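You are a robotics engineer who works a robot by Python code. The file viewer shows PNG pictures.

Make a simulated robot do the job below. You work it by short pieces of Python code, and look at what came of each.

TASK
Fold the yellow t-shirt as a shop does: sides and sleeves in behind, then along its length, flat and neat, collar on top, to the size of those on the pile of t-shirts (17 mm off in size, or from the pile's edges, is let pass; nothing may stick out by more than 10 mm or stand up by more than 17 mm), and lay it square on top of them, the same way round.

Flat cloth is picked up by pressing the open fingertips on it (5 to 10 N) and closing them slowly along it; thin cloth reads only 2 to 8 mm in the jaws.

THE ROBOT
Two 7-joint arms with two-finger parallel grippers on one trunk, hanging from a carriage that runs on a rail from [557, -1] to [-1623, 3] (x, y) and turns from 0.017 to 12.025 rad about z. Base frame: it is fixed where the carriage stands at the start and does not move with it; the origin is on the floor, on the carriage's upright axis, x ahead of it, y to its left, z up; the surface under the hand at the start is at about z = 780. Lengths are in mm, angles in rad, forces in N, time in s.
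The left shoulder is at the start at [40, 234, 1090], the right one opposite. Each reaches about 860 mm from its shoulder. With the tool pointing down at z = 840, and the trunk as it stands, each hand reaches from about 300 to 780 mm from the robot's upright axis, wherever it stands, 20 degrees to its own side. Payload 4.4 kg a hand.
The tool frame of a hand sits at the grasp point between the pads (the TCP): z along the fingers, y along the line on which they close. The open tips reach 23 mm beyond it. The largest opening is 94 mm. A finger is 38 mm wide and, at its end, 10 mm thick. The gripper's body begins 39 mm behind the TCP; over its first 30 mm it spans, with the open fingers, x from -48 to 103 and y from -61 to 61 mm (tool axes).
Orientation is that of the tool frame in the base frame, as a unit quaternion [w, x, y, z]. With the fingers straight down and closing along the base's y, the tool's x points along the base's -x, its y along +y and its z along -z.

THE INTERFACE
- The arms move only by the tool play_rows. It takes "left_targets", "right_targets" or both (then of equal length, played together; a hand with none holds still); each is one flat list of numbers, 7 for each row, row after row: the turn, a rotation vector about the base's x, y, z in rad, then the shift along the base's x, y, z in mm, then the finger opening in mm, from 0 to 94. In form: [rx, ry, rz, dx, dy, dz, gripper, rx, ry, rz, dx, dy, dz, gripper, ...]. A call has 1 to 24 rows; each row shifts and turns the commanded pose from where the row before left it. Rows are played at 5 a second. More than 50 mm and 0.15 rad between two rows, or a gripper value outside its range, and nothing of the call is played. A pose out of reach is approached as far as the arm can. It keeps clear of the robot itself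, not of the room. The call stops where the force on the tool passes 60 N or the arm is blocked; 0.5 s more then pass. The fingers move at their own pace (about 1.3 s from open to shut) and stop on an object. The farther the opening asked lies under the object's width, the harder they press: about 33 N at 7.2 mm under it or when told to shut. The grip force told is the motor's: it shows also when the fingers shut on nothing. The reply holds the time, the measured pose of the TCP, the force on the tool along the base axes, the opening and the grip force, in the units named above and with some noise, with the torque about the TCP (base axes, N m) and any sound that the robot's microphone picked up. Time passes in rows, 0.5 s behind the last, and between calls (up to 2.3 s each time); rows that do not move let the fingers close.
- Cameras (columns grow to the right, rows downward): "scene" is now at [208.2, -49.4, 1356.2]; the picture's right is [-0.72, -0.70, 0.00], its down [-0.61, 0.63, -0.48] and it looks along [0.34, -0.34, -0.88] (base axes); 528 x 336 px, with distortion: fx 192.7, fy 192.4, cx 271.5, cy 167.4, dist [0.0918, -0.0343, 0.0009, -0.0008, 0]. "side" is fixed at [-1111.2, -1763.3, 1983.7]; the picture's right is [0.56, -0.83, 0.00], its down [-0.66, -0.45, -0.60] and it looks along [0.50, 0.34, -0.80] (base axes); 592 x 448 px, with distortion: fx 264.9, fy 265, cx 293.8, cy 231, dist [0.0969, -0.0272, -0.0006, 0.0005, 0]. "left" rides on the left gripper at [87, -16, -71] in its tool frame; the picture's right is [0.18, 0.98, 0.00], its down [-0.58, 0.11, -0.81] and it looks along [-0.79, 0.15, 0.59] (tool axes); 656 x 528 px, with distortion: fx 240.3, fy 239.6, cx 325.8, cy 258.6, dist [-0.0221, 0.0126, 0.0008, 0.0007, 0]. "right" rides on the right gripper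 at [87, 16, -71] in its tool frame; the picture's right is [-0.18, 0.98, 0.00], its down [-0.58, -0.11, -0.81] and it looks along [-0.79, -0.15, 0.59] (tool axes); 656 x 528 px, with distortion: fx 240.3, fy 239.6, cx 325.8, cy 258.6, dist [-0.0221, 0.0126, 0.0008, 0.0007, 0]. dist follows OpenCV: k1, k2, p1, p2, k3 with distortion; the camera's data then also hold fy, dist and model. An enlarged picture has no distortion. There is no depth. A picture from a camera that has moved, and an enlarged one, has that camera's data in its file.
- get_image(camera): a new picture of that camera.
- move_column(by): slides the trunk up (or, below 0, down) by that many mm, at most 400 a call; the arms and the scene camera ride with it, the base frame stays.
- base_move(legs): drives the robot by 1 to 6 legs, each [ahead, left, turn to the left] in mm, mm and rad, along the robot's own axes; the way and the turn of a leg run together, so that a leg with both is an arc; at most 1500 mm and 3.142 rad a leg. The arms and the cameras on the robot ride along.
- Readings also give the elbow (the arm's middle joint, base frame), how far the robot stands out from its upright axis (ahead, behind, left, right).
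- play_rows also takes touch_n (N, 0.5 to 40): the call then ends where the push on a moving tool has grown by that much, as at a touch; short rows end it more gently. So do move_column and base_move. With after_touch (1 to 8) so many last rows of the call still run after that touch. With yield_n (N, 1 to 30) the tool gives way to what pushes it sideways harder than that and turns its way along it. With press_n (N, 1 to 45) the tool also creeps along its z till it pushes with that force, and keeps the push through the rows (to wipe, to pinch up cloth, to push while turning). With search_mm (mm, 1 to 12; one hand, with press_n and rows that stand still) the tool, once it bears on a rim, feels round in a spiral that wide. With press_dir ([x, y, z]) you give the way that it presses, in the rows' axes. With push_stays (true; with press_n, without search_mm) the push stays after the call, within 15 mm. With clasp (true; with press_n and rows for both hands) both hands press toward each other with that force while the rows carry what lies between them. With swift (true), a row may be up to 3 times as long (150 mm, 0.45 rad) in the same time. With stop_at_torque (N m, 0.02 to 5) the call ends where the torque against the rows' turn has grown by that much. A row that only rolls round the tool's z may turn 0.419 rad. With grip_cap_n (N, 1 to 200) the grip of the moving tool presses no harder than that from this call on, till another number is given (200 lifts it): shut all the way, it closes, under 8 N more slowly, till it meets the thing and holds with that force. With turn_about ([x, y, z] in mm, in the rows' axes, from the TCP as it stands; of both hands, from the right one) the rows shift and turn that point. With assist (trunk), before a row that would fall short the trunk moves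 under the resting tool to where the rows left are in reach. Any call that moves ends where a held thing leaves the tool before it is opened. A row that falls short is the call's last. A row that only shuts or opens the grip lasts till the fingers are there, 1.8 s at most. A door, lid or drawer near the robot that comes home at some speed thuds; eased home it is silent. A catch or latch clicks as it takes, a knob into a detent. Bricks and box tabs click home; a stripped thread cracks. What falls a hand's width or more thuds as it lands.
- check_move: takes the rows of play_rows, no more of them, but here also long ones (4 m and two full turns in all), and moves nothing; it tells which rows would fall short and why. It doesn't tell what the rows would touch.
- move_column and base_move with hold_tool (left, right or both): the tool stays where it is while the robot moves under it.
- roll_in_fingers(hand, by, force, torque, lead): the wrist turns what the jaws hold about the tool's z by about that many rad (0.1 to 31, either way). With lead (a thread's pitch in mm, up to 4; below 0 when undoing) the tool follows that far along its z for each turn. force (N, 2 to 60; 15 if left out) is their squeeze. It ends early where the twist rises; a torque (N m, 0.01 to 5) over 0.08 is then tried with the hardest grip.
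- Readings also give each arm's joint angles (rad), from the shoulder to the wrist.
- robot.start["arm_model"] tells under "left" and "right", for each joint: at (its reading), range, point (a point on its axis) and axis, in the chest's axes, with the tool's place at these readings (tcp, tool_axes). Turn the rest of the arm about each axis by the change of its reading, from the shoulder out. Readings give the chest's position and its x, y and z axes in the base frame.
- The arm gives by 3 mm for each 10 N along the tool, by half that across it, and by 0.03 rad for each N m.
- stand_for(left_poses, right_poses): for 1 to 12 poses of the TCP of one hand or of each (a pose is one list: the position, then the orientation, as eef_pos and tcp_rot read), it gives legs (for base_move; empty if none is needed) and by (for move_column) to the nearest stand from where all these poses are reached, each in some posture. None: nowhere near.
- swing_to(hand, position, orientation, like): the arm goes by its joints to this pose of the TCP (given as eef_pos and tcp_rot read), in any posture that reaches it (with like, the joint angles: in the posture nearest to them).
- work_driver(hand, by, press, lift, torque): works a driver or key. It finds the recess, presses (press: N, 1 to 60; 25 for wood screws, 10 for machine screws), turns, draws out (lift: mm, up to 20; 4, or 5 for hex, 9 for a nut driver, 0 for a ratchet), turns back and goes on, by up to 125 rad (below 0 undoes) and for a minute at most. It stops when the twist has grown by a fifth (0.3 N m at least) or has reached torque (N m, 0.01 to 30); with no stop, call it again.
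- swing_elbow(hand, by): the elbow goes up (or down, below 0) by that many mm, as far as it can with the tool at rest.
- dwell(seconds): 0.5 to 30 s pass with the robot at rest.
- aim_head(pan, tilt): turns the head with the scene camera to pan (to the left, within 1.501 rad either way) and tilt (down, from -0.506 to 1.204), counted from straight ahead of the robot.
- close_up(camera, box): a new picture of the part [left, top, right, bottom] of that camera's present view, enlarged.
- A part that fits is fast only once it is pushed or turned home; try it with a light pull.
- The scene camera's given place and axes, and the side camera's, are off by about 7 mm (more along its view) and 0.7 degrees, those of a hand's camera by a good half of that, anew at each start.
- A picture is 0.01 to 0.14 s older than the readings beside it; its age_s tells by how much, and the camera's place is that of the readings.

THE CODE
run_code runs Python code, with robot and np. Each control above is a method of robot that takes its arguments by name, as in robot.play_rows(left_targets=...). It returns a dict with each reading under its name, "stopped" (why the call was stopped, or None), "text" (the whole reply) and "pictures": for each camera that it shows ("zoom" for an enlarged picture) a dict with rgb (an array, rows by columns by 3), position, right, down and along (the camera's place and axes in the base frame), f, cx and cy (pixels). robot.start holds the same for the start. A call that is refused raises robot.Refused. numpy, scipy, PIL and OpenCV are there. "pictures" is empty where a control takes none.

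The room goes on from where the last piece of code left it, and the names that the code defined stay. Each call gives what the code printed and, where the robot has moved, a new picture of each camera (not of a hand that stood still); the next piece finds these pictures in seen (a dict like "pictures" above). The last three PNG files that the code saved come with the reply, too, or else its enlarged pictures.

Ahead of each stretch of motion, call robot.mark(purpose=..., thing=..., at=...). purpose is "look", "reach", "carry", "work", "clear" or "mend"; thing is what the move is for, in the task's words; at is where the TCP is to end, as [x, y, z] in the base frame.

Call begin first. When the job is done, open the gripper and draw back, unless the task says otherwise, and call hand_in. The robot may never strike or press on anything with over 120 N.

Request:
begin()

```text
The code runs in /workdir/runs/start0.
time: 0.0
left_eef_pos: [474.5, -31.5, 1074.9]
left_tcp_rot: [0.0, -0.001, 1.0, 0.001]
left_wrist_force: [0.0, 0.0, 0.0]
left_ft_torque: [0.0, 0.0, 0.0]
left_finger_gap: 94.0
left_grip_force: 0.0
left_joint angles: [1.84, 0.213, -1.499, 1.614, 1.841, -1.686, 1.429]
left_elbow: [399.0, 283.0, 1192.1]
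right_eef_pos: [372.3, -359.7, 1056.6]
right_tcp_rot: [0.0, 0.0, 1.0, 0.0]
right_wrist_force: [0.0, 0.0, 0.0]
right_ft_torque: [0.0, 0.0, 0.0]
right_finger_gap: 94.0
right_grip_force: 0.1
right_joint angles: [2.285, 1.302, -1.965, 2.194, 1.892, -1.709, 0.876]
right_elbow: [144.0, -588.0, 1165.0]
trunk travel left (down, up): [-307.0, 463.0]
robot x, y, heading: [-2.0, -1.6, 0.001]
stands out: [520.0, 90.0, 340.0, 660.0]
chest position: [-0.0, -0.0, 1090.2]
chest axes: [[1.0, 0.0, 0.0], [0.0, 1.0, 0.0], [0.0, 0.0, 1.0]]
head pan, tilt: [-0.798, 1.07]
at 0 s; pictures: scene, right, left, side
```

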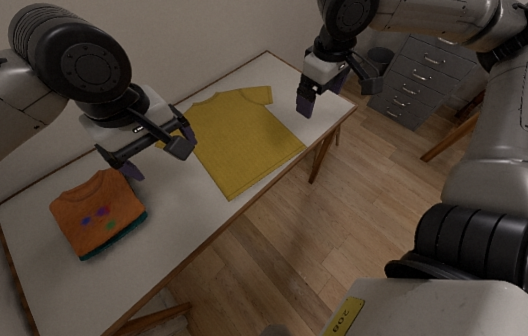

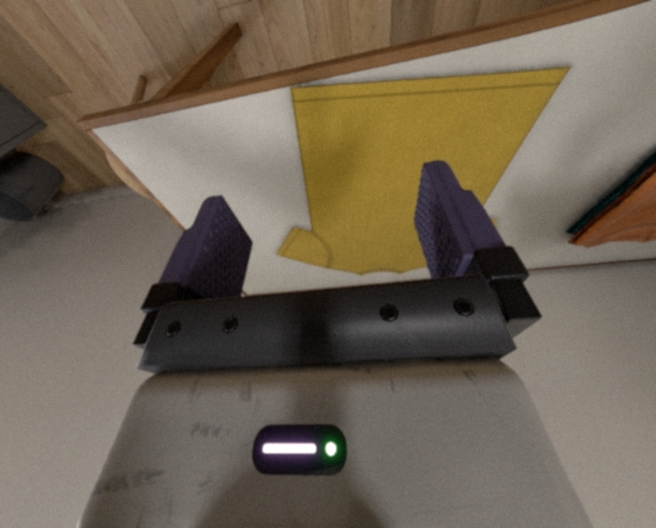

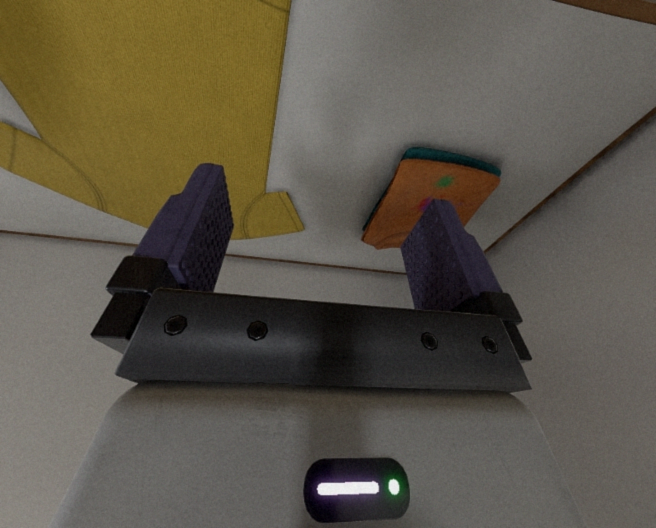

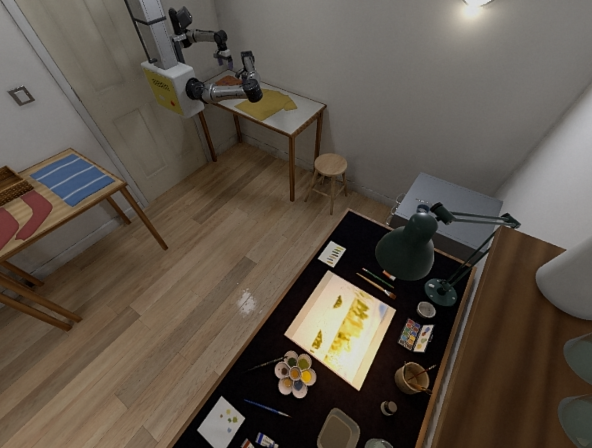

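```python
import numpy as np, cv2
from PIL import Image
print(robot.start.keys())
for k,v in robot.start['pictures'].items():
    print(k,{a:(b if a!='rgb' else b.shape) for a,b in v.items()})
print(robot.start['arm_model'])
z1=robot.close_up(camera='scene',box=[140,60,330,210])
z2=robot.close_up(camera='scene',box=[30,150,170,280])
z3=robot.close_up(camera='side',box=[190,60,340,150])
print(z1['text'])
print({a:(b if a!='rgb' else b.shape) for a,b in z1['pictures']['zoom'].items()})
```

```text
dict_keys(['stopped', 'text', 'time', 'left_eef_pos', 'left_tcp_rot', 'left_wrist_force', 'left_ft_torque', 'left_finger_gap', 'left_grip_force', 'left_joint angles', 'left_elbow', 'right_eef_pos', 'right_tcp_rot', 'right_wrist_force', 'right_ft_torque', 'right_finger_gap', 'right_grip_force', 'right_joint angles', 'right_elbow', 'trunk travel left (down, up)', 'robot x, y, heading', 'stands out', 'chest position', 'chest axes', 'head pan, tilt', 'pictures', 'arm_model'])
scene {'position': array([ 208.2,  -49.4, 1356.2]), 'right': array([-0.7161, -0.698 ,  0.    ]), 'down': array([-0.6121,  0.628 , -0.4806]), 'along': array([ 0.3355, -0.3441, -0.8769]), 'f': 192.7, 'cx': 271.5, 'cy': 167.4, 'fy': 192.4, 'dist': array([ 0.0918, -0.0343,  0.0009, -0.0008,  0.    ]), 'model': 'radial', 'age_s': 0.106, 'rgb': (336, 528, 3)}
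right {'position': array([ 285.5, -343.1, 1128.3]), 'right': array([ 0.1828,  0.9831, -0.0019]), 'down': array([ 0.5822, -0.1067,  0.806 ]), 'along': array([ 0.7922, -0.1485, -0.5919]), 'f': 240.3, 'cx': 325.8, 'cy': 258.6, 'fy': 239.6, 'dist': array([-0.0221,  0.0126,  0.0008,  0.0007,  0.    ]), 'model': 'radial', 'age_s': 0.104, 'rgb': (528, 656, 3)}
left {'position': array([ 386.6,  -47.3, 1146.1]), 'right': array([-1.862e-01,  9.826e-01,  3.000e-04]), 'down': array([0.5819, 0.11  , 0.8058]), 'along': array([ 0.7917,  0.1502, -0.5923]), 'f': 240.3, 'cx': 325.8, 'cy': 258.6, 'fy': 239.6, 'dist': array([-0.0221,  0.0126,  0.0008,  0.0007,  0.    ]), 'model': 'radial', 'age_s': 0.103, 'rgb': (528, 656, 3)}
side {'position': array([-1111.2, -1763.3,  1983.7]), 'right': array([ 0.5628, -0.8266,  0.    ]), 'down': array([-0.6614, -0.4503, -0.5999]), 'along': array([ 0.4958,  0.3376, -0.8001]), 'f': 264.9, 'cx': 293.8, 'cy': 231.0, 'fy': 265.0, 'dist': array([ 0.0969, -0.0272, -0.0006,  0.0005,  0.    ]), 'model': 'radial', 'age_s': 0.102, 'rgb': (448, 592, 3)}
{'left': {'at': [1.84028, 0.21328, -1.49889, 1.61513, 1.84167, -1.68581, 1.4289], 'range': [[-1.15192, 2.96706], [-0.40143, 2.56563], [-2.56563, 2.56563], [0.03491, 2.51327], [-2.86234, 2.86234], [-2.00713, 2.00713], [-3.00197, 3.00197]], 'point': [[40.0, 161.4, 0.0], [40.0, 234.3, 0.0], [145.8, 258.1, 29.3], [398.6, 283.1, 101.4], [443.1, 186.0, 121.6], [474.6, -31.6, 146.7], [474.6, -31.6, 91.7]], 'axis': [[0.0, -1.0, 0.0], [-0.2663, 0.0, 0.9639], [-0.942, -0.2117, -0.2602], [0.2803, -0.0702, -0.9574], [-0.1424, 0.9832, -0.1138], [-0.9897, -0.1433, 0.0002], [0.0004, -0.001, 1.0]], 'slides': [False, False, False, False, False, False, False], 'tcp': [474.5, -31.5, -15.3], 'tool_axes': [[-1.0, -0.0019, 0.0004], [-0.0019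, 1.0, 0.001], [-0.0004, 0.001, -1.0]]}, 'right': {'at': [2.28429, 1.30114, -1.96454, 2.1937, 1.89106, -1.70798, 0.87685], 'range': [[-1.15192, 2.96706], [-0.40143, 2.56563], [-2.56563, 2.56563], [0.03491, 2.51327], [-2.86234, 2.86234], [-2.00713, 2.00713], [-3.00197, 3.00197]], 'point': [[40.0, -161.4, 0.0], [40.0, -234.4, 0.0], [62.6, -342.6, 19.6], [144.3, -587.6, 74.4], [232.2, -528.2, 98.3], [372.4, -359.6, 128.4], [372.3, -359.6, 73.4]], 'axis': [[0.0, -1.0, 0.0], [0.6544, 0.0, -0.7561], [0.2014, -0.9639, 0.1743], [-0.3247, 0.1022, 0.9403], [0.6331, 0.7621, 0.1358], [0.7692, -0.639, 0.0003], [-0.0004, -0.0009, -1.0]], 'slides': [False, False, False, False, False, False, False], 'tcp': [372.3, -359.7, -33.6], 'tool_axes': [[-1.0, -0.0008, 0.0004], [-0.0008, 1.0, -0.0009], [-0.0004, -0.0009, -1.0]]}}
2.27 times; it has an f, cx and cy of its own
{'position': array([ 208.2,  -49.4, 1356.2]), 'right': array([-0.7161, -0.698 ,  0.    ]), 'down': array([-0.6121,  0.628 , -0.4806]), 'along': array([ 0.3355, -0.3441, -0.8769]), 'f': 438.3, 'cx': 342.3, 'cy': 238.5, 'age_s': 0.106, 'rgb': (335, 528, 3)}
at 0 s; pictures: 002_zoom.png, 003_zoom.png, 004_zoom.png
```

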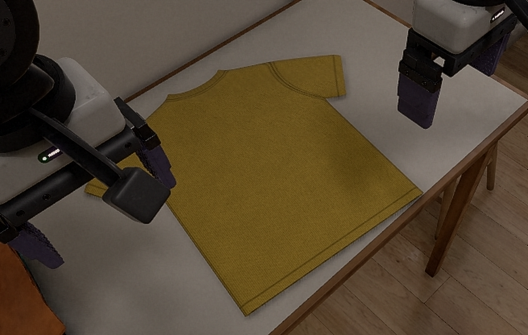

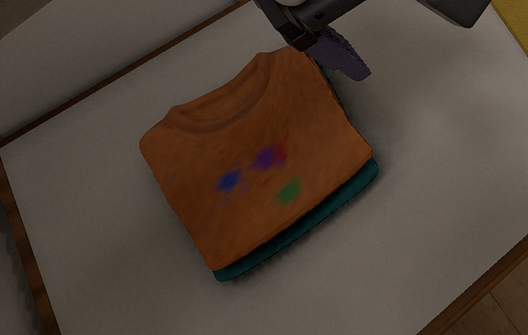

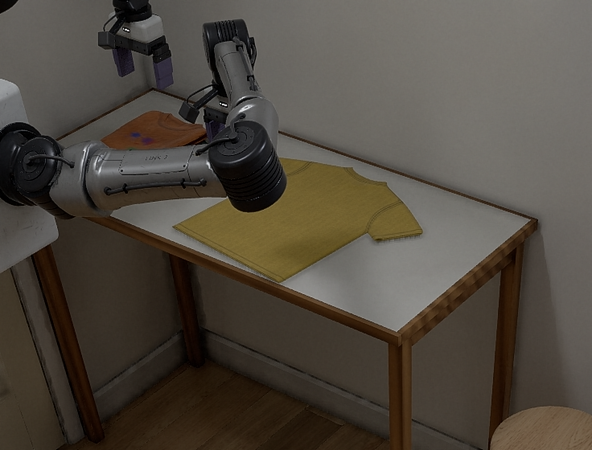

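```python
def proj(c,P):
    P=np.asarray(P,float); d=P-c['position']
    X=d@c['right'];Y=d@c['down'];Z=d@c['along']
    x=X/Z;y=Y/Z
    if 'dist' in c and c['dist'] is not None:
        k1,k2,p1,p2,k3=c['dist']; r2=x*x+y*y; s=1+k1*r2+k2*r2**2+k3*r2**3
        x,y=x*s+2*p1*x*y+p2*(r2+2*x*x), y*s+p1*(r2+2*y*y)+2*p2*x*y
        bad=(r2>3.2)|(Z<=0)
    else: bad=Z<=0
    u=c['f']*x+c['cx']; v=c.get('fy',c['f'])*y+c['cy']
    u=np.where(bad,-1e4,u)
    return np.stack([u,v],-1)
def ray(c,u,v):
    K=np.array([[c['f'],0,c['cx']],[0,c.get('fy',c['f']),c['cy']],[0,0,1]])
    d=c.get('dist',None)
    p=cv2.undistortPointsIter(np.array([[[u,v]]],float),K,np.zeros(5) if d is None else np.array(d,float),None,None,(3,100,1e-9))[0,0]
    r=p[0]*c['right']+p[1]*c['down']+c['along']
    return r/np.linalg.norm(r)
def unproj(c,u,v,z=780):
    r=ray(c,u,v); return c['position']+r*(z-c['position'][2])/r[2]
def tri(obs):
    A=np.zeros((3,3));b=np.zeros(3)
    for c,u,v in obs:
        r=ray(c,u,v);M=np.eye(3)-np.outer(r,r);A+=M;b+=M@c['position']
    P=np.linalg.solve(A,b)
    return P,[np.linalg.norm(np.cross(P-c['position'],ray(c,u,v))) for c,u,v in obs]
def top(c,z=780,xr=(250,900),yr=(-750,550),s=1.0,grid=50,gain=1.0):
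    # picture: up = +x, left = +y
    xs=np.arange(xr[1],xr[0],-1/s); ys=np.arange(yr[1],yr[0],-1/s)
    X,Y=np.meshgrid(xs,ys,indexing='ij')
    uv=proj(c,np.stack([X,Y,np.full_like(X,z)],-1)).astype(np.float32)
    im=cv2.remap(np.ascontiguousarray(c['rgb']),uv[...,0],uv[...,1],cv2.INTER_CUBIC)
    im=np.clip(im.astype(float)*gain,0,255).astype(np.uint8)
    if grid:
        ov=im.copy()
        for x in range(int(np.ceil(xr[0]/grid))*grid,xr[1],grid):
            r=int(round((xr[1]-x)*s)); cv2.line(ov,(0,r),(im.shape[1],r),(0,255,255),1)
        for y in range(int(np.ceil(yr[0]/grid))*grid,yr[1],grid):
            r=int(round((yr[1]-y)*s)); cv2.line(ov,(r,0),(r,im.shape[0]),(0,255,255),1)
        im=cv2.addWeighted(ov,0.25,im,0.75,0)
        for x in range(int(np.ceil(xr[0]/grid))*grid,xr[1],grid):
            r=int(round((xr[1]-x)*s)); cv2.putText(im,str(x),(0,r+4),0,0.4,(255,255,255),1)
        for y in range(int(np.ceil(yr[0]/grid))*grid,yr[1],grid):
            r=int(round((yr[1]-y)*s)); cv2.putText(im,str(y),(r-14,10),0,0.35,(255,255,255),1)
    return im
def save(im,n): Image.fromarray(im).save(n)
P0=robot.start['pictures']
save(top(P0['scene'],xr=(250,1000),gain=1.5),'a.png');save(top(P0['left'],xr=(250,1000),gain=1.5),'b.png');save(top(P0['right'],xr=(250,1000)),'c.png')
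```

```text
at 0 s; pictures: a.png, b.png, c.png
```

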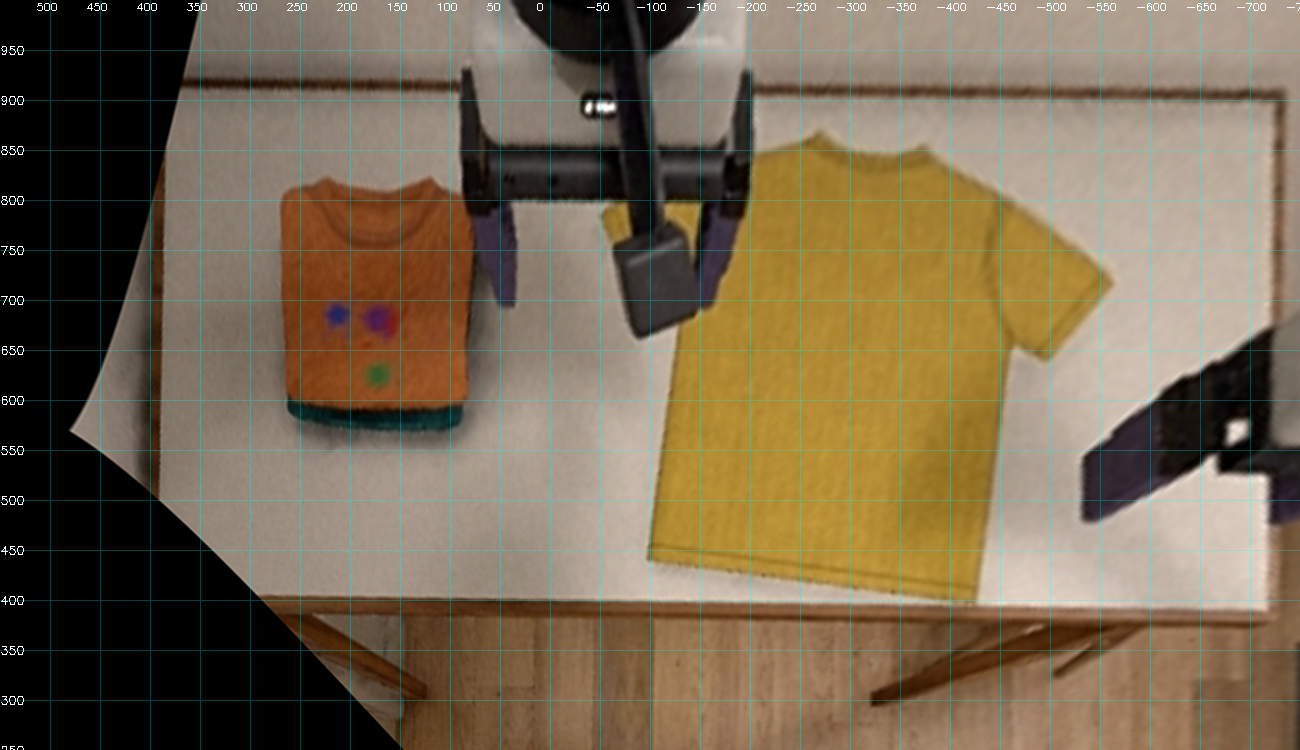

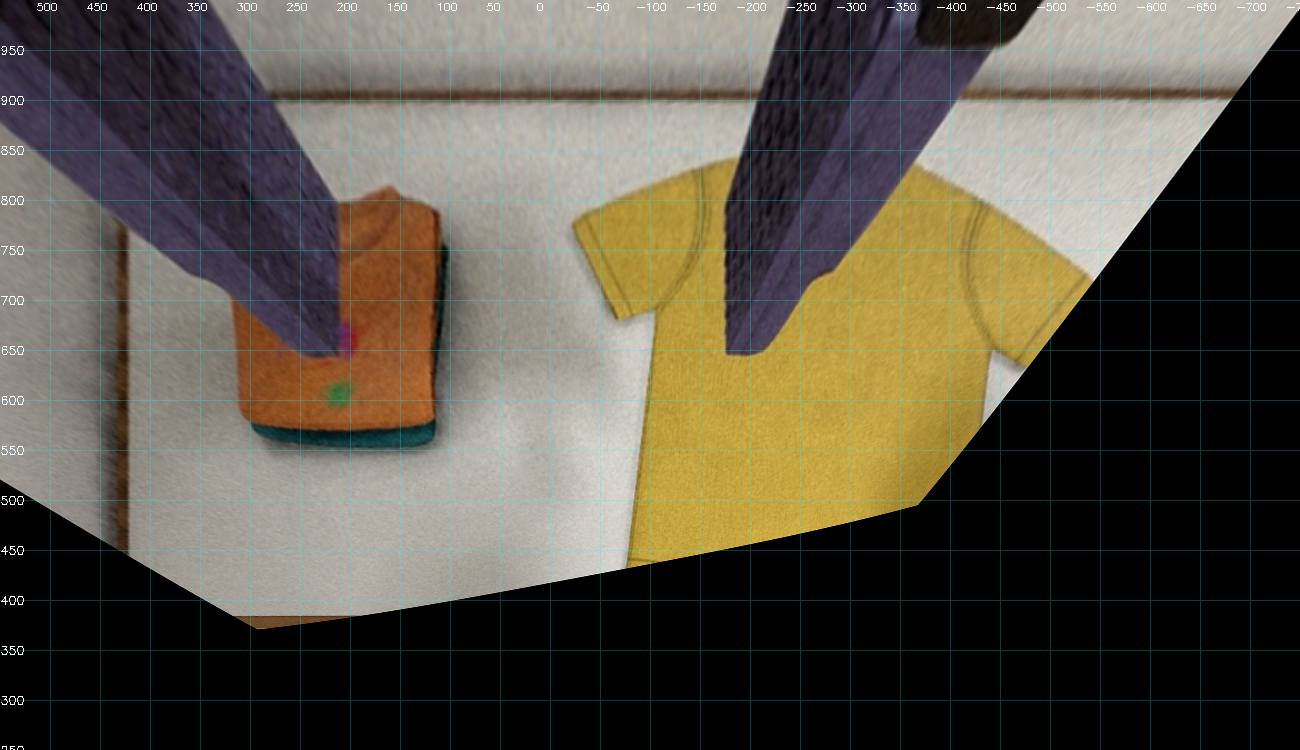

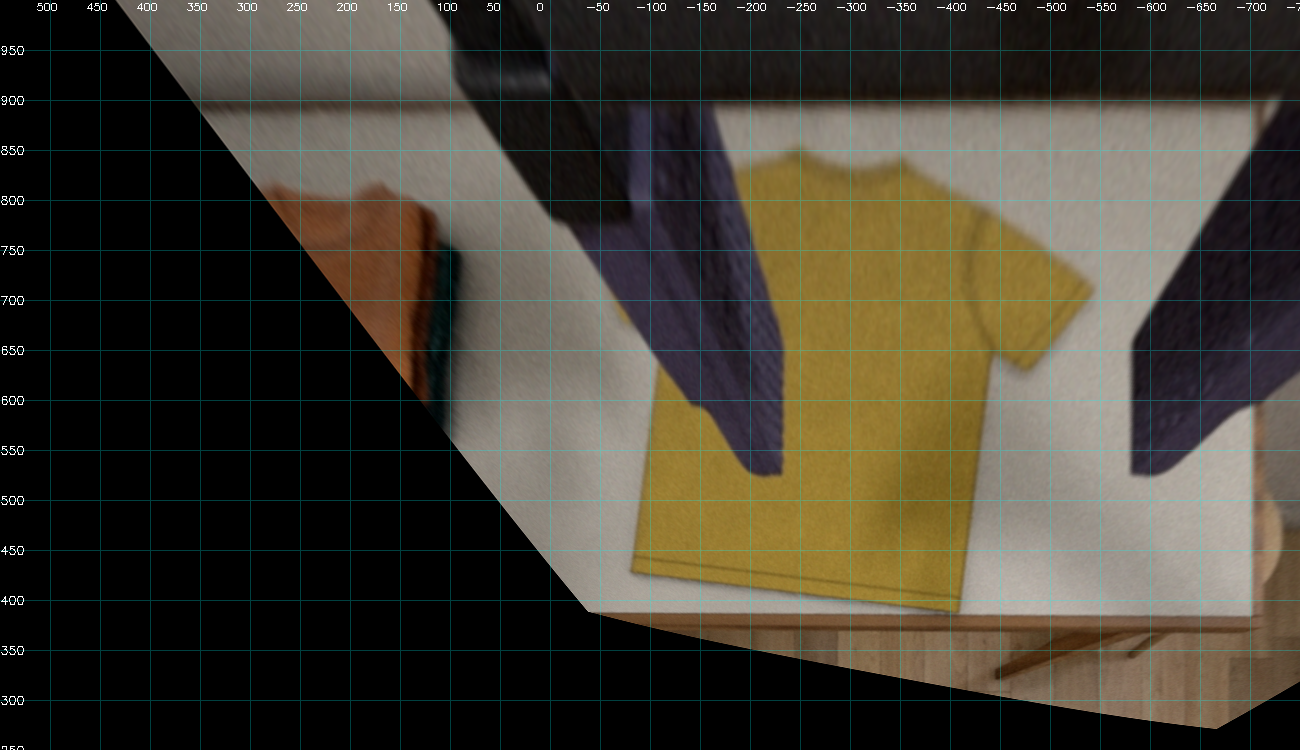

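```python
def zooms(cam,c,xr,yr,z=780,zoom=3.0):
    H,W=c['rgb'].shape[:2]
    X,Y=np.meshgrid(np.linspace(*xr,40),np.linspace(*yr,40))
    uv=proj(c,np.stack([X,Y,np.full_like(X,z)],-1)).reshape(-1,2)
    uv=uv[(uv[:,0]>=0)&(uv[:,0]<W)&(uv[:,1]>=0)&(uv[:,1]<H)]
    l,t=uv.min(0);r,b=uv.max(0)
    bw,bh=W/zoom,H/zoom
    nx=max(1,int(np.ceil((r-l)/(bw*0.85))));ny=max(1,int(np.ceil((b-t)/(bh*0.85))))
    out=[]
    for i in range(nx):
        for j in range(ny):
            cx=l+(i+.5)*(r-l)/nx;cy=t+(j+.5)*(b-t)/ny
            x0=np.clip(cx-bw/2,0,W-bw);y0=np.clip(cy-bh/2,0,H-bh)
            if not ((uv[:,0]>x0)&(uv[:,0]<x0+bw)&(uv[:,1]>y0)&(uv[:,1]<y0+bh)).any(): continue
            out.append(robot.close_up(camera=cam,box=[int(x0),int(y0),int(x0+bw),int(y0+bh)])['pictures']['zoom'])
    return out
def gridim(im,xr,yr,s,grid):
    if grid:
        ov=im.copy()
        for x in range(int(np.ceil(xr[0]/grid))*grid,int(xr[1]),grid):
            r=int(round((xr[1]-x)*s)); cv2.line(ov,(0,r),(im.shape[1],r),(0,255,255),1)
        for y in range(int(np.ceil(yr[0]/grid))*grid,int(yr[1]),grid):
            r=int(round((yr[1]-y)*s)); cv2.line(ov,(r,0),(r,im.shape[0]),(0,255,255),1)
        im=cv2.addWeighted(ov,0.2,im,0.8,0)
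        for x in range(int(np.ceil(xr[0]/grid))*grid,int(xr[1]),grid):
            r=int(round((xr[1]-x)*s)); cv2.putText(im,str(x),(0,r+4),0,0.4,(255,255,255),1)
        for y in range(int(np.ceil(yr[0]/grid))*grid,int(yr[1]),grid):
            r=int(round((yr[1]-y)*s)); cv2.putText(im,str(y),(r-14,10),0,0.35,(255,255,255),1)
    return im
def mosaic(zs,z=780,xr=(350,950),yr=(-750,450),s=1.0,grid=50,gain=1.0,fix=None):
    xs=np.arange(xr[1],xr[0],-1/s); ys=np.arange(yr[1],yr[0],-1/s)
    X,Y=np.meshgrid(xs,ys,indexing='ij'); P=np.stack([X,Y,np.full_like(X,z)],-1)
    acc=np.zeros(X.shape+(3,));ws=np.zeros(X.shape)
    for c in zs:
        if fix: c=fix(c)
        H,W=c['rgb'].shape[:2]
        uv=proj(c,P).astype(np.float32)
        w=np.clip(np.minimum(np.minimum(uv[...,0],W-1-uv[...,0]),np.minimum(uv[...,1],H-1-uv[...,1])),0,30)
        im=cv2.remap(np.ascontiguousarray(c['rgb']),uv[...,0],uv[...,1],cv2.INTER_LINEAR).astype(float)
        acc+=im*w[...,None];ws+=w
    im=np.clip(acc/np.maximum(ws,1e-6)[...,None]*gain,0,255).astype(np.uint8)
    return gridim(im,xr,yr,s,grid)
Z0={k:zooms(k,P0[k],(350,950),(-750,450),zoom=(6 if k=='side' else 3)) for k in ['scene','left','right','side']}
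print({k:len(v) for k,v in Z0.items()})
for k,n in zip(['scene','left','right'],'abc'): save(mosaic(Z0[k],s=1.25,gain=1.4 if k!='right' else 1.2),n+'.png')
```

```text
{'scene': 12, 'left': 8, 'right': 12, 'side': 4}
at 0 s; pictures: a.png, b.png, c.png
```

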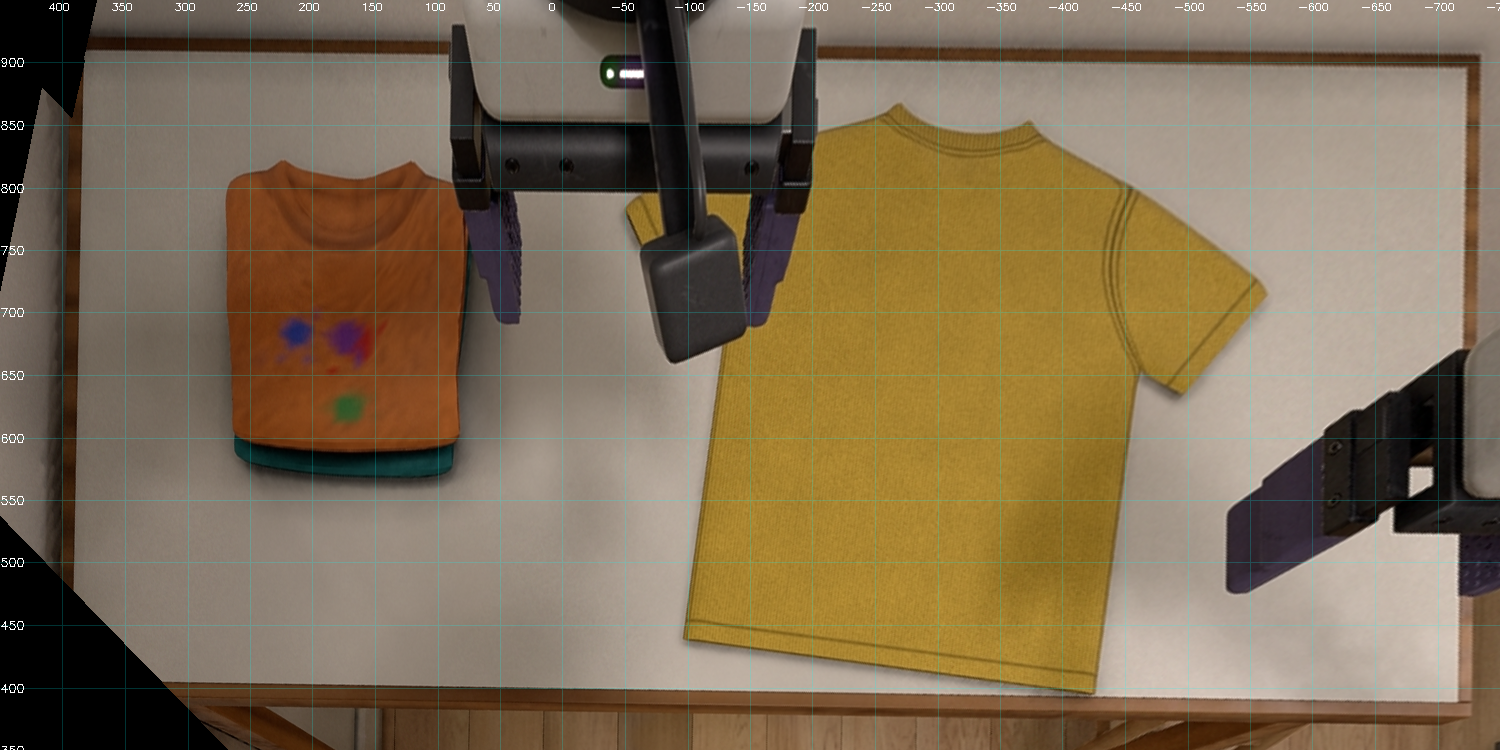

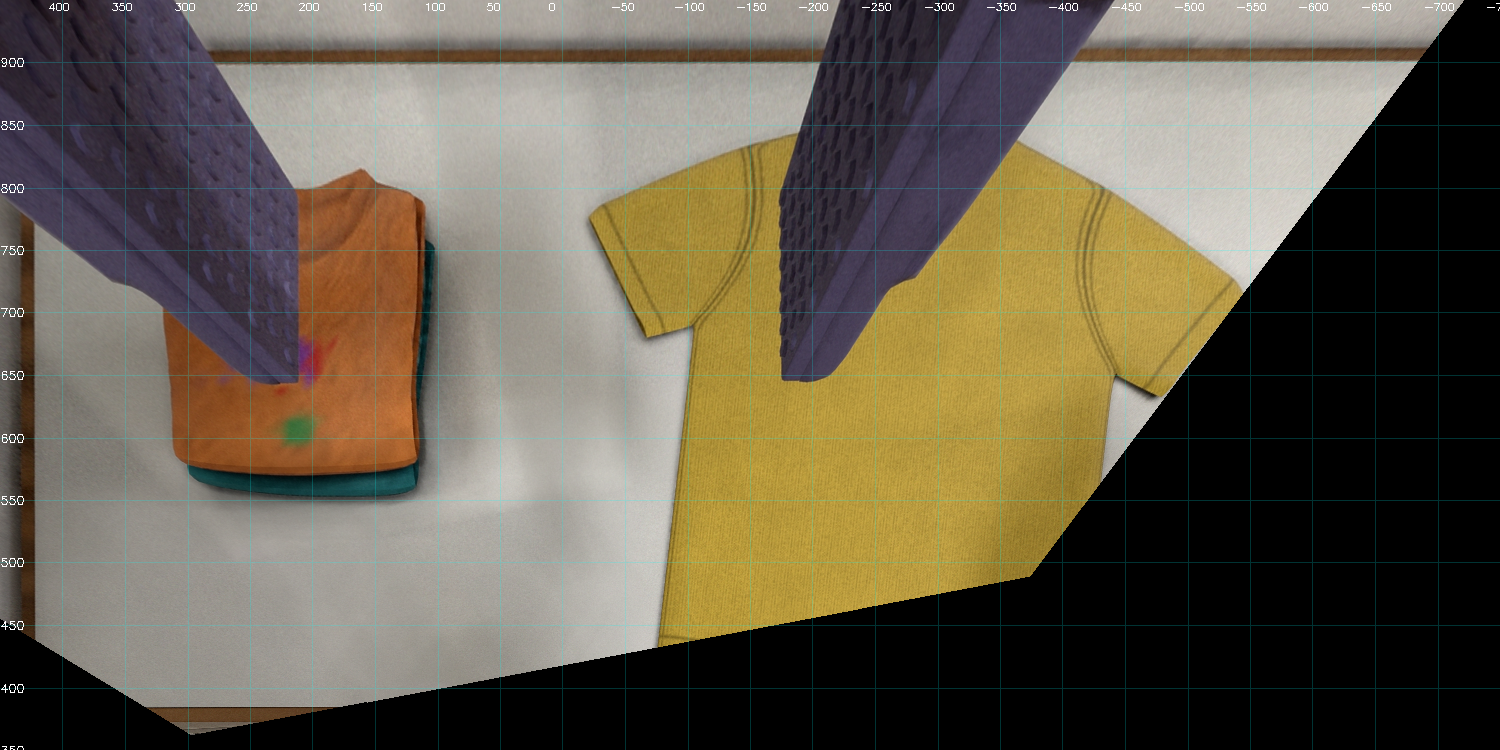

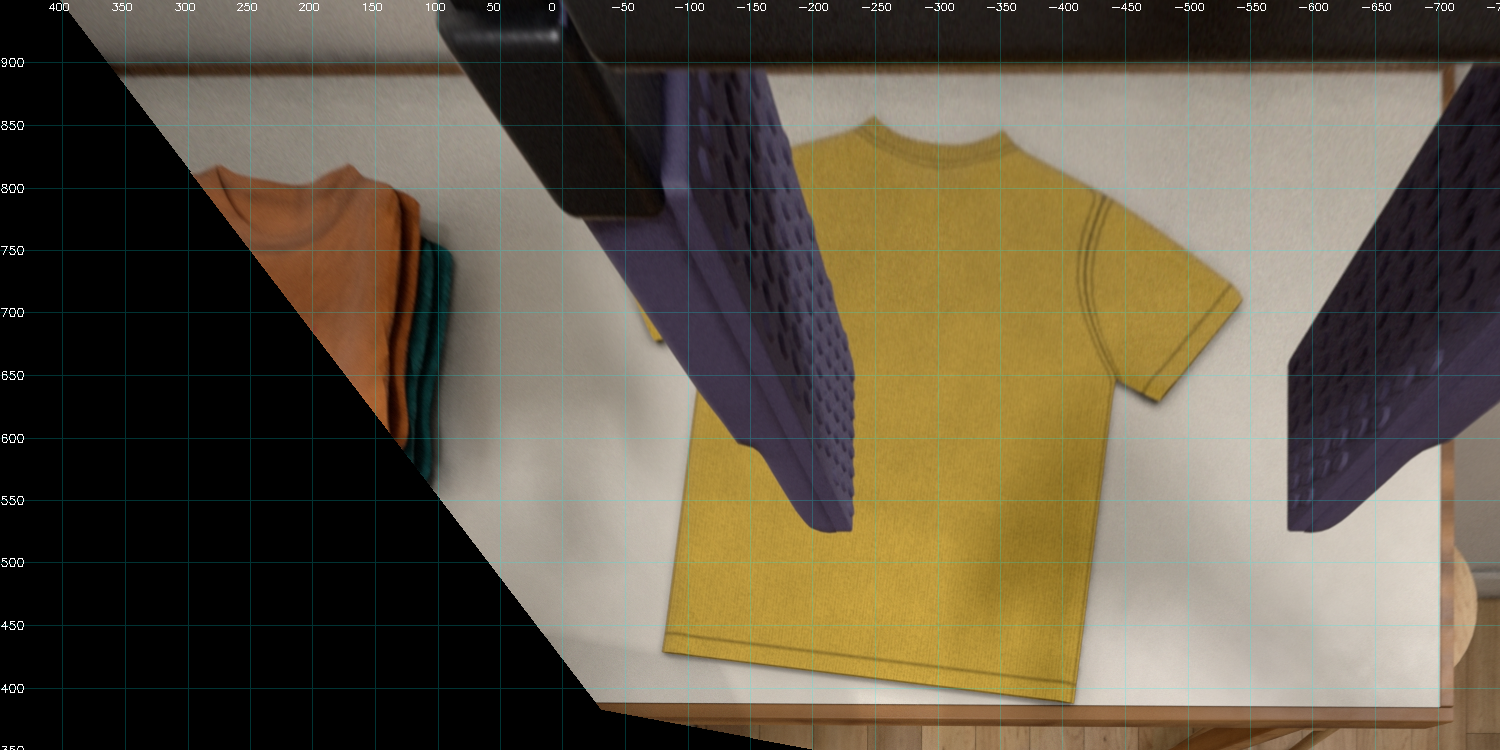

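```python
def zoom_at(cam,c,P,zoom=6):
    H,W=c['rgb'].shape[:2]; u,v=proj(c,P); bw,bh=W/zoom,H/zoom
    x0=np.clip(u-bw/2,0,W-bw);y0=np.clip(v-bh/2,0,H-bh)
    return robot.close_up(camera=cam,box=[int(x0),int(y0),int(x0+bw),int(y0+bh)])['pictures']['zoom']
def g(im,k=1.5): return np.clip(im*float(k),0,255).astype(np.uint8)
def tile(ims,n=2):
    h=max(i.shape[0] for i in ims);w=max(i.shape[1] for i in ims)
    out=np.zeros((h*((len(ims)+n-1)//n),w*n,3),np.uint8)
    for k,i in enumerate(ims): out[(k//n)*h:(k//n)*h+i.shape[0],(k%n)*w:(k%n)*w+i.shape[1]]=i
    return out
a=[zoom_at('right',P0['right'],p) for p in ([400,-390,780],[660,-480,780],[650,130,800],[430,-100,780])]
save(tile([g(x['rgb'],1.3) for x in a]),'a.png')
b=[zoom_at('left',P0['left'],p,zz) for p,zz in (([700,-70,780],6),([620,180,800],4),([760,130,800],6),([900,50,800],3))]
save(tile([g(x['rgb'],1.3) for x in b]),'b.png')
c=[zoom_at('side',P0['side'],p,zz) for p,zz in (([700,180,780],6),([700,-600,780],6),([0,0,1000],3),([900,-700,800],6))]
save(tile([g(x['rgb'],1.3) for x in c]),'c.png')
```

```text
at 0 s; pictures: a.png, b.png, c.png
```

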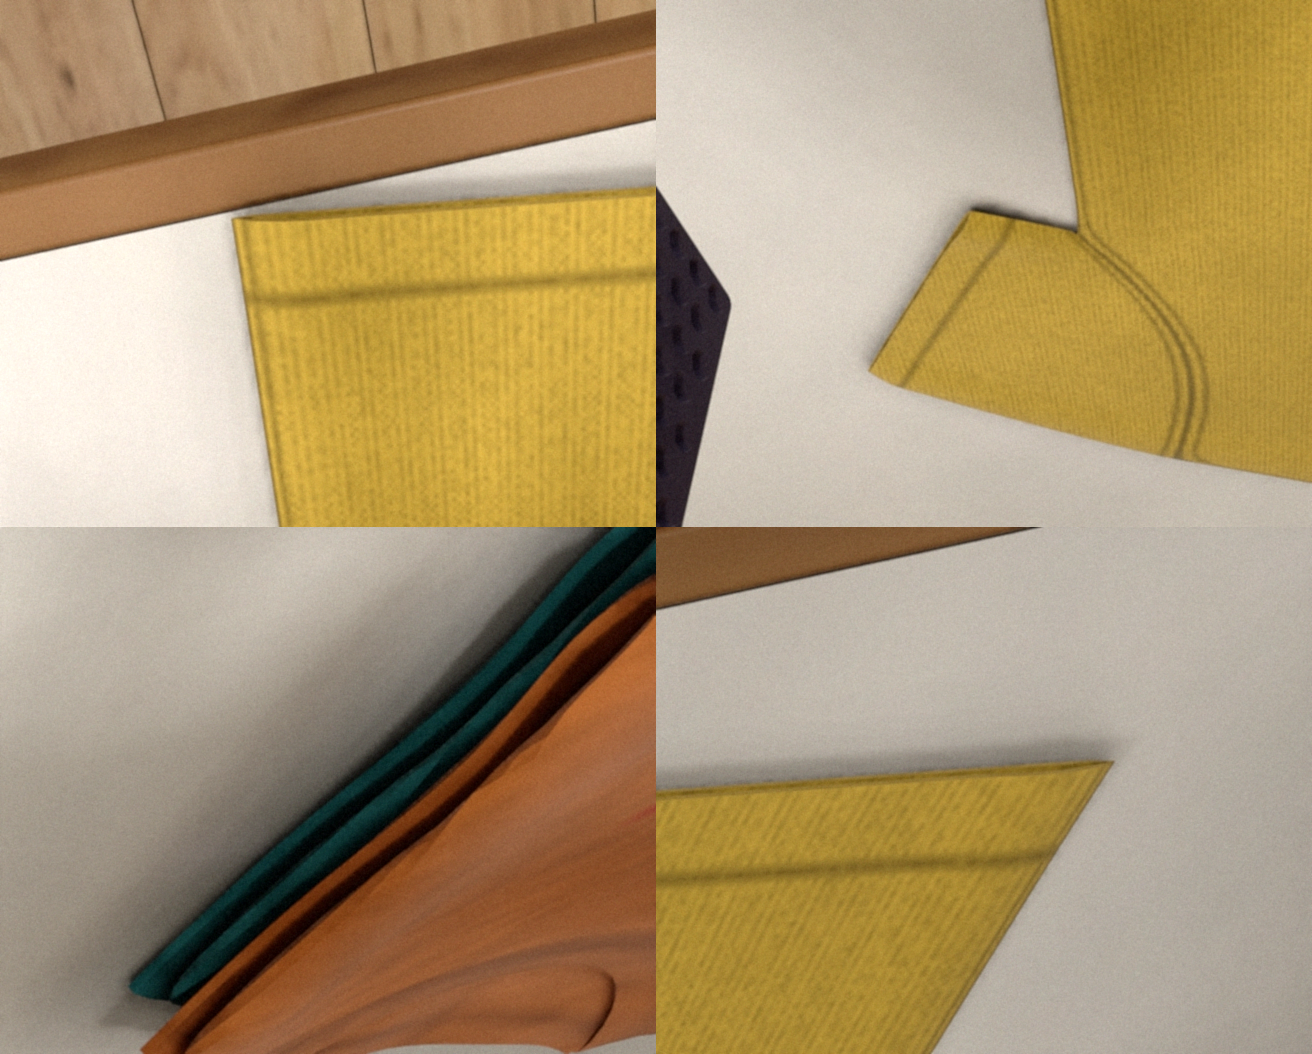

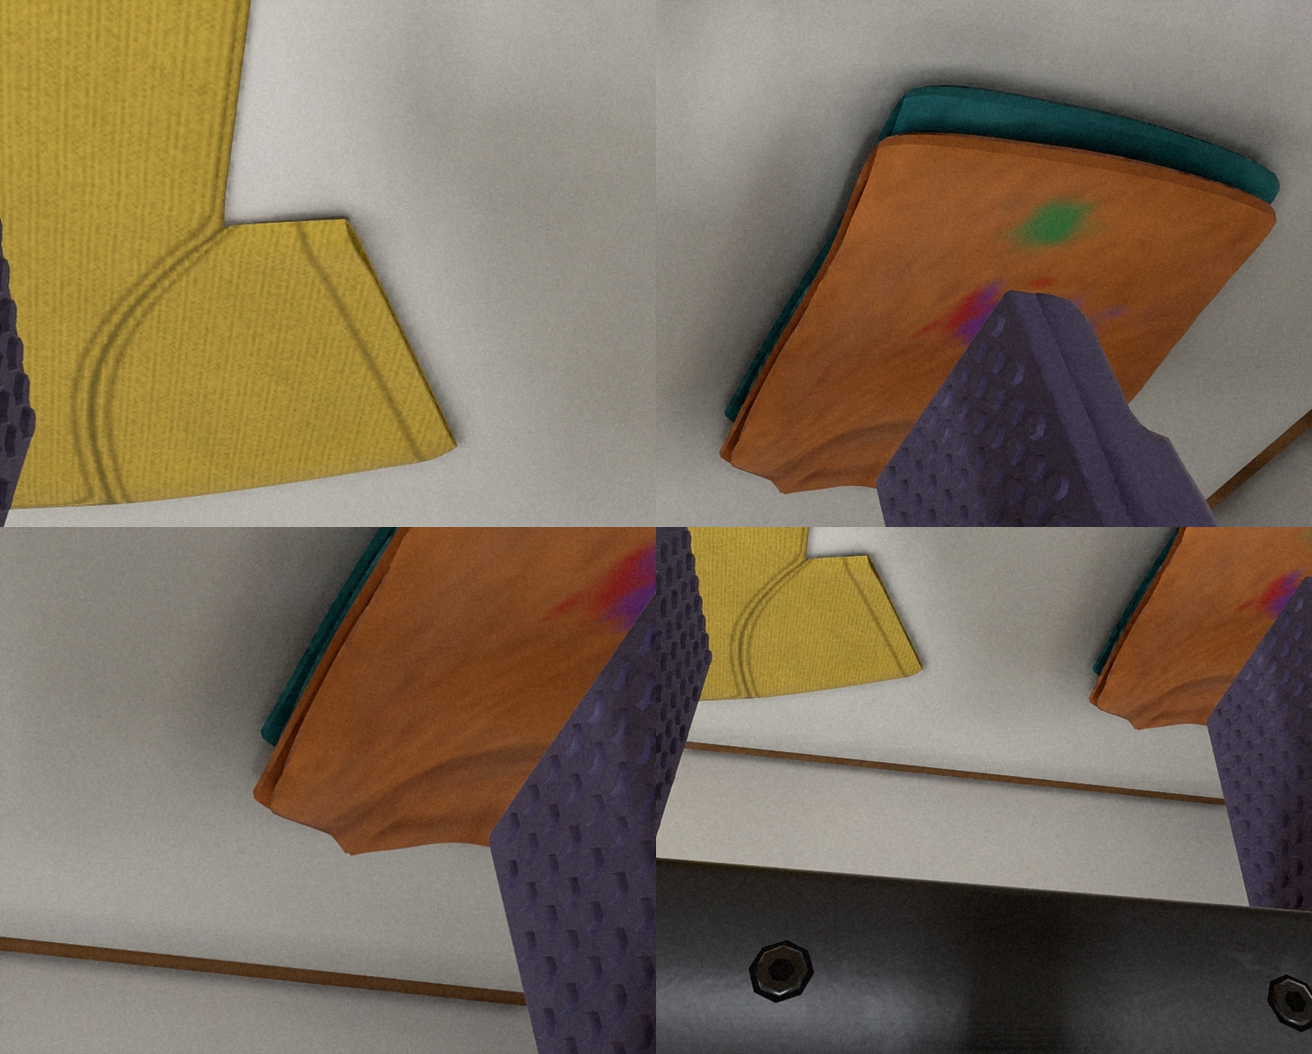

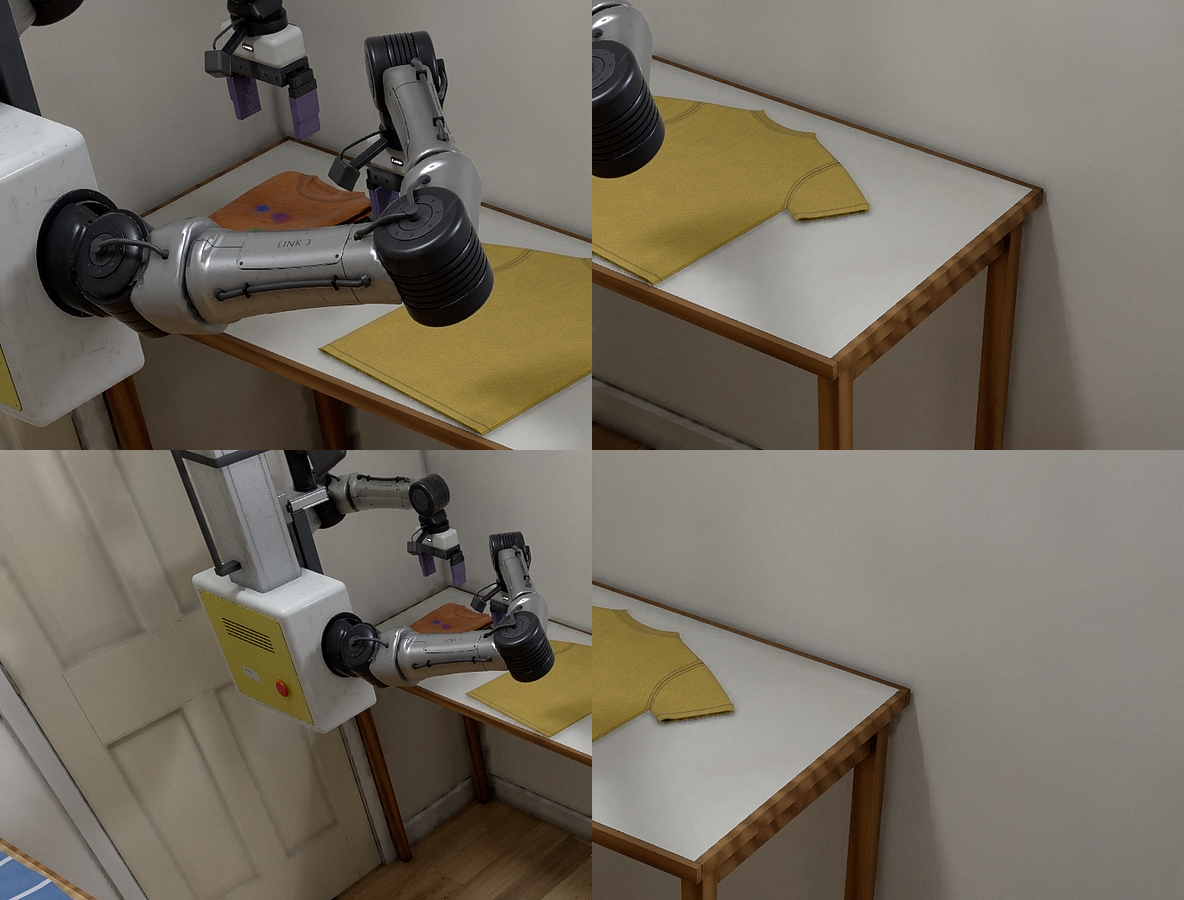

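```python
from scipy.optimize import least_squares
from scipy.spatial.transform import Rotation as Rot
def Rc(c): return np.stack([c['right'],c['down'],c['along']],1)
OBS=[] # (camname, pos, R, ray in cam frame, pointname, sigma mm)
def add_obs(cam,c,name,P,sig=1.0):
    d=Rc(c).T@(np.asarray(P,float)-c['position']); OBS.append((cam,c['position'].copy(),Rc(c),d/np.linalg.norm(d),name,sig))
def m2w(col,row,xr=(350,950),yr=(-750,450),s=1.25,z=780): return np.array([xr[1]-row/s,yr[1]-col/s,z])
F={'hemL':{'scene':(683,640),'right':(662,652)},'hemR':{'scene':(1094,694),'right':(1073,703)},
'pitR':{'scene':(1140,372),'left':(1115,375),'right':(1115,381)},'cufRlo':{'scene':(1183,394),'left':(1160,397),'right':(1158,402)},
'cufRhi':{'scene':(1267,294),'right':(1243,299)},'colL':{'scene':(899,103),'right':(874,116)},'colR':{'scene':(1030,121),'right':(1003,130)},
'cufLhi':{'scene':(626,211),'left':(589,218)},'cufLlo':{'left':(647,337),'right':(659,342)},'pitL':{'left':(694,326)},
'shR':{'scene':(1133,187),'left':(1104,186),'right':(1107,195)},'shL':{'left':(753,144)},
'pcolR':{'scene':(412,161),'left':(362,169),'right':(350,164)},'pcolL':{'scene':(283,160),'right':(219,165)},'green':{'scene':(348,408),'left':(298,431)},
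'tabNR':{'scene':(1458,702),'right':(1440,707)},'tabFR':{'scene':(1467,68),'right':(1441,72)}}
for n,o in F.items():
    for cam,(u,v) in o.items(): add_obs(cam,P0[cam],n,m2w(u,v),1.5 if n in('green','tabFR') else 1.0)
ZP={n:(3.0,1.5) for n in F if n[:3] not in('pco','gre','tab')}; ZP.update({'tabNR':(0,.3),'tabFR':(0,.3)})
CAMS=['scene','left','right']; CAL={k:np.zeros(6) for k in CAMS}; PT={}
TABZ=[780,3.0]; KNOWN={}
def ba(verbose=True):
    names=sorted({o[4] for o in OBS})
    x0=[]
    for n in names:
        if n in KNOWN: x0+=list(KNOWN[n][0]); continue
        o=[o for o in OBS if o[4]==n][0]; r=o[2]@o[3]; x0+=list(PT.get(n,o[1]+r*(785-o[1][2])/r[2]))
    x0=np.concatenate([np.concatenate([CAL[k] for k in CAMS]),[780],x0])
    def res(x):
        R=[]
        for i,k in enumerate(CAMS):
            sp,sa=(np.array([5,5,9.]),0.009) if k=='scene' else (np.array([3,3,5.]),0.005)
            R+=list(x[6*i:6*i+3]/sp)+list(x[6*i+3:6*i+6]/sa)
        R.append((x[18]-TABZ[0])/TABZ[1])
        pts={n:x[19+3*j:22+3*j] for j,n in enumerate(names)}
        dR={k:Rot.from_rotvec(x[6*i+3:6*i+6]).as_matrix() for i,k in enumerate(CAMS)}
        for n in names:
            if n in ZP: R.append((pts[n][2]-x[18]-ZP[n][0])/ZP[n][1])
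            elif n in KNOWN: R+=list((pts[n]-KNOWN[n][0])/KNOWN[n][1])
            else: R.append((pts[n][2]-810)/100)
        for cam,p,M,d,n,sig in OBS:
            i=CAMS.index(cam); pp=p+M@x[6*i:6*i+3]; r=M@dR[cam]@d
            R+=list(np.cross(pts[n]-pp,r)/sig)
        return np.array(R)
    s=least_squares(res,x0,x_scale='jac',loss='soft_l1',f_scale=2)
    for i,k in enumerate(CAMS): CAL[k]=s.x[6*i:6*i+6]
    for j,n in enumerate(names): PT[n]=s.x[19+3*j:22+3*j]
    if verbose:
        print('cost',s.cost,'table',s.x[18]); 
        for k in CAMS: print(k,CAL[k][:3].round(1),np.degrees(CAL[k][3:]).round(2))
        for n in names: print(n,PT[n].round(1))
    return s
def fixer(cam):
    def f(c):
        M=Rc(c); c=dict(c); c['position']=c['position']+M@CAL[cam][:3]; M=M@Rot.from_rotvec(CAL[cam][3:]).as_matrix()
        c['right'],c['down'],c['along']=M[:,0],M[:,1],M[:,2]; return c
    return f
np.set_printoptions(suppress=True,linewidth=160)
s=ba()
zp=PT['green'][2]
ims=[mosaic(Z0[k],z=zp,xr=(500,850),yr=(50,330),s=2,grid=25,gain=1.5,fix=fixer(k)) for k in CAMS]
save(tile(ims,3),'a.png')
```

```text
cost 9.219488492076973 table 780.362071715329
scene [ -2.5  13.4 -12.1] [-0.18 -0.44 -0.61]
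left [-3.7 -1.1  3.4] [ 0.03 -0.22  0.24]
right [ 0.3  1.7 -1.3] [-0.04  0.34  0.15]
colL [ 859.3 -244.6  782.8]
colR [ 845.2 -348.5  783.6]
cufLhi [770.7 -26.8 783.4]
cufLlo [678.2 -72.1 782.7]
cufRhi [ 709.5 -539.7  783.4]
cufRlo [ 627.7 -472.8  784. ]
green [586.3 180.5 816.2]
hemL [427.9 -77.  783.5]
hemR [ 388.1 -405.7  783.5]
pcolL [779.5 235.1 810.5]
pcolR [779.2 136.3 810.8]
pitL [ 686.  -108.7  783.4]
pitR [ 645.3 -438.6  783.5]
shL [ 828.6 -155.8  783.4]
shR [ 793.9 -431.6  783.1]
tabFR [ 894.7 -699.3  780.4]
tabNR [ 386.3 -699.4  780.4]
at 0 s; pictures: a.png
```

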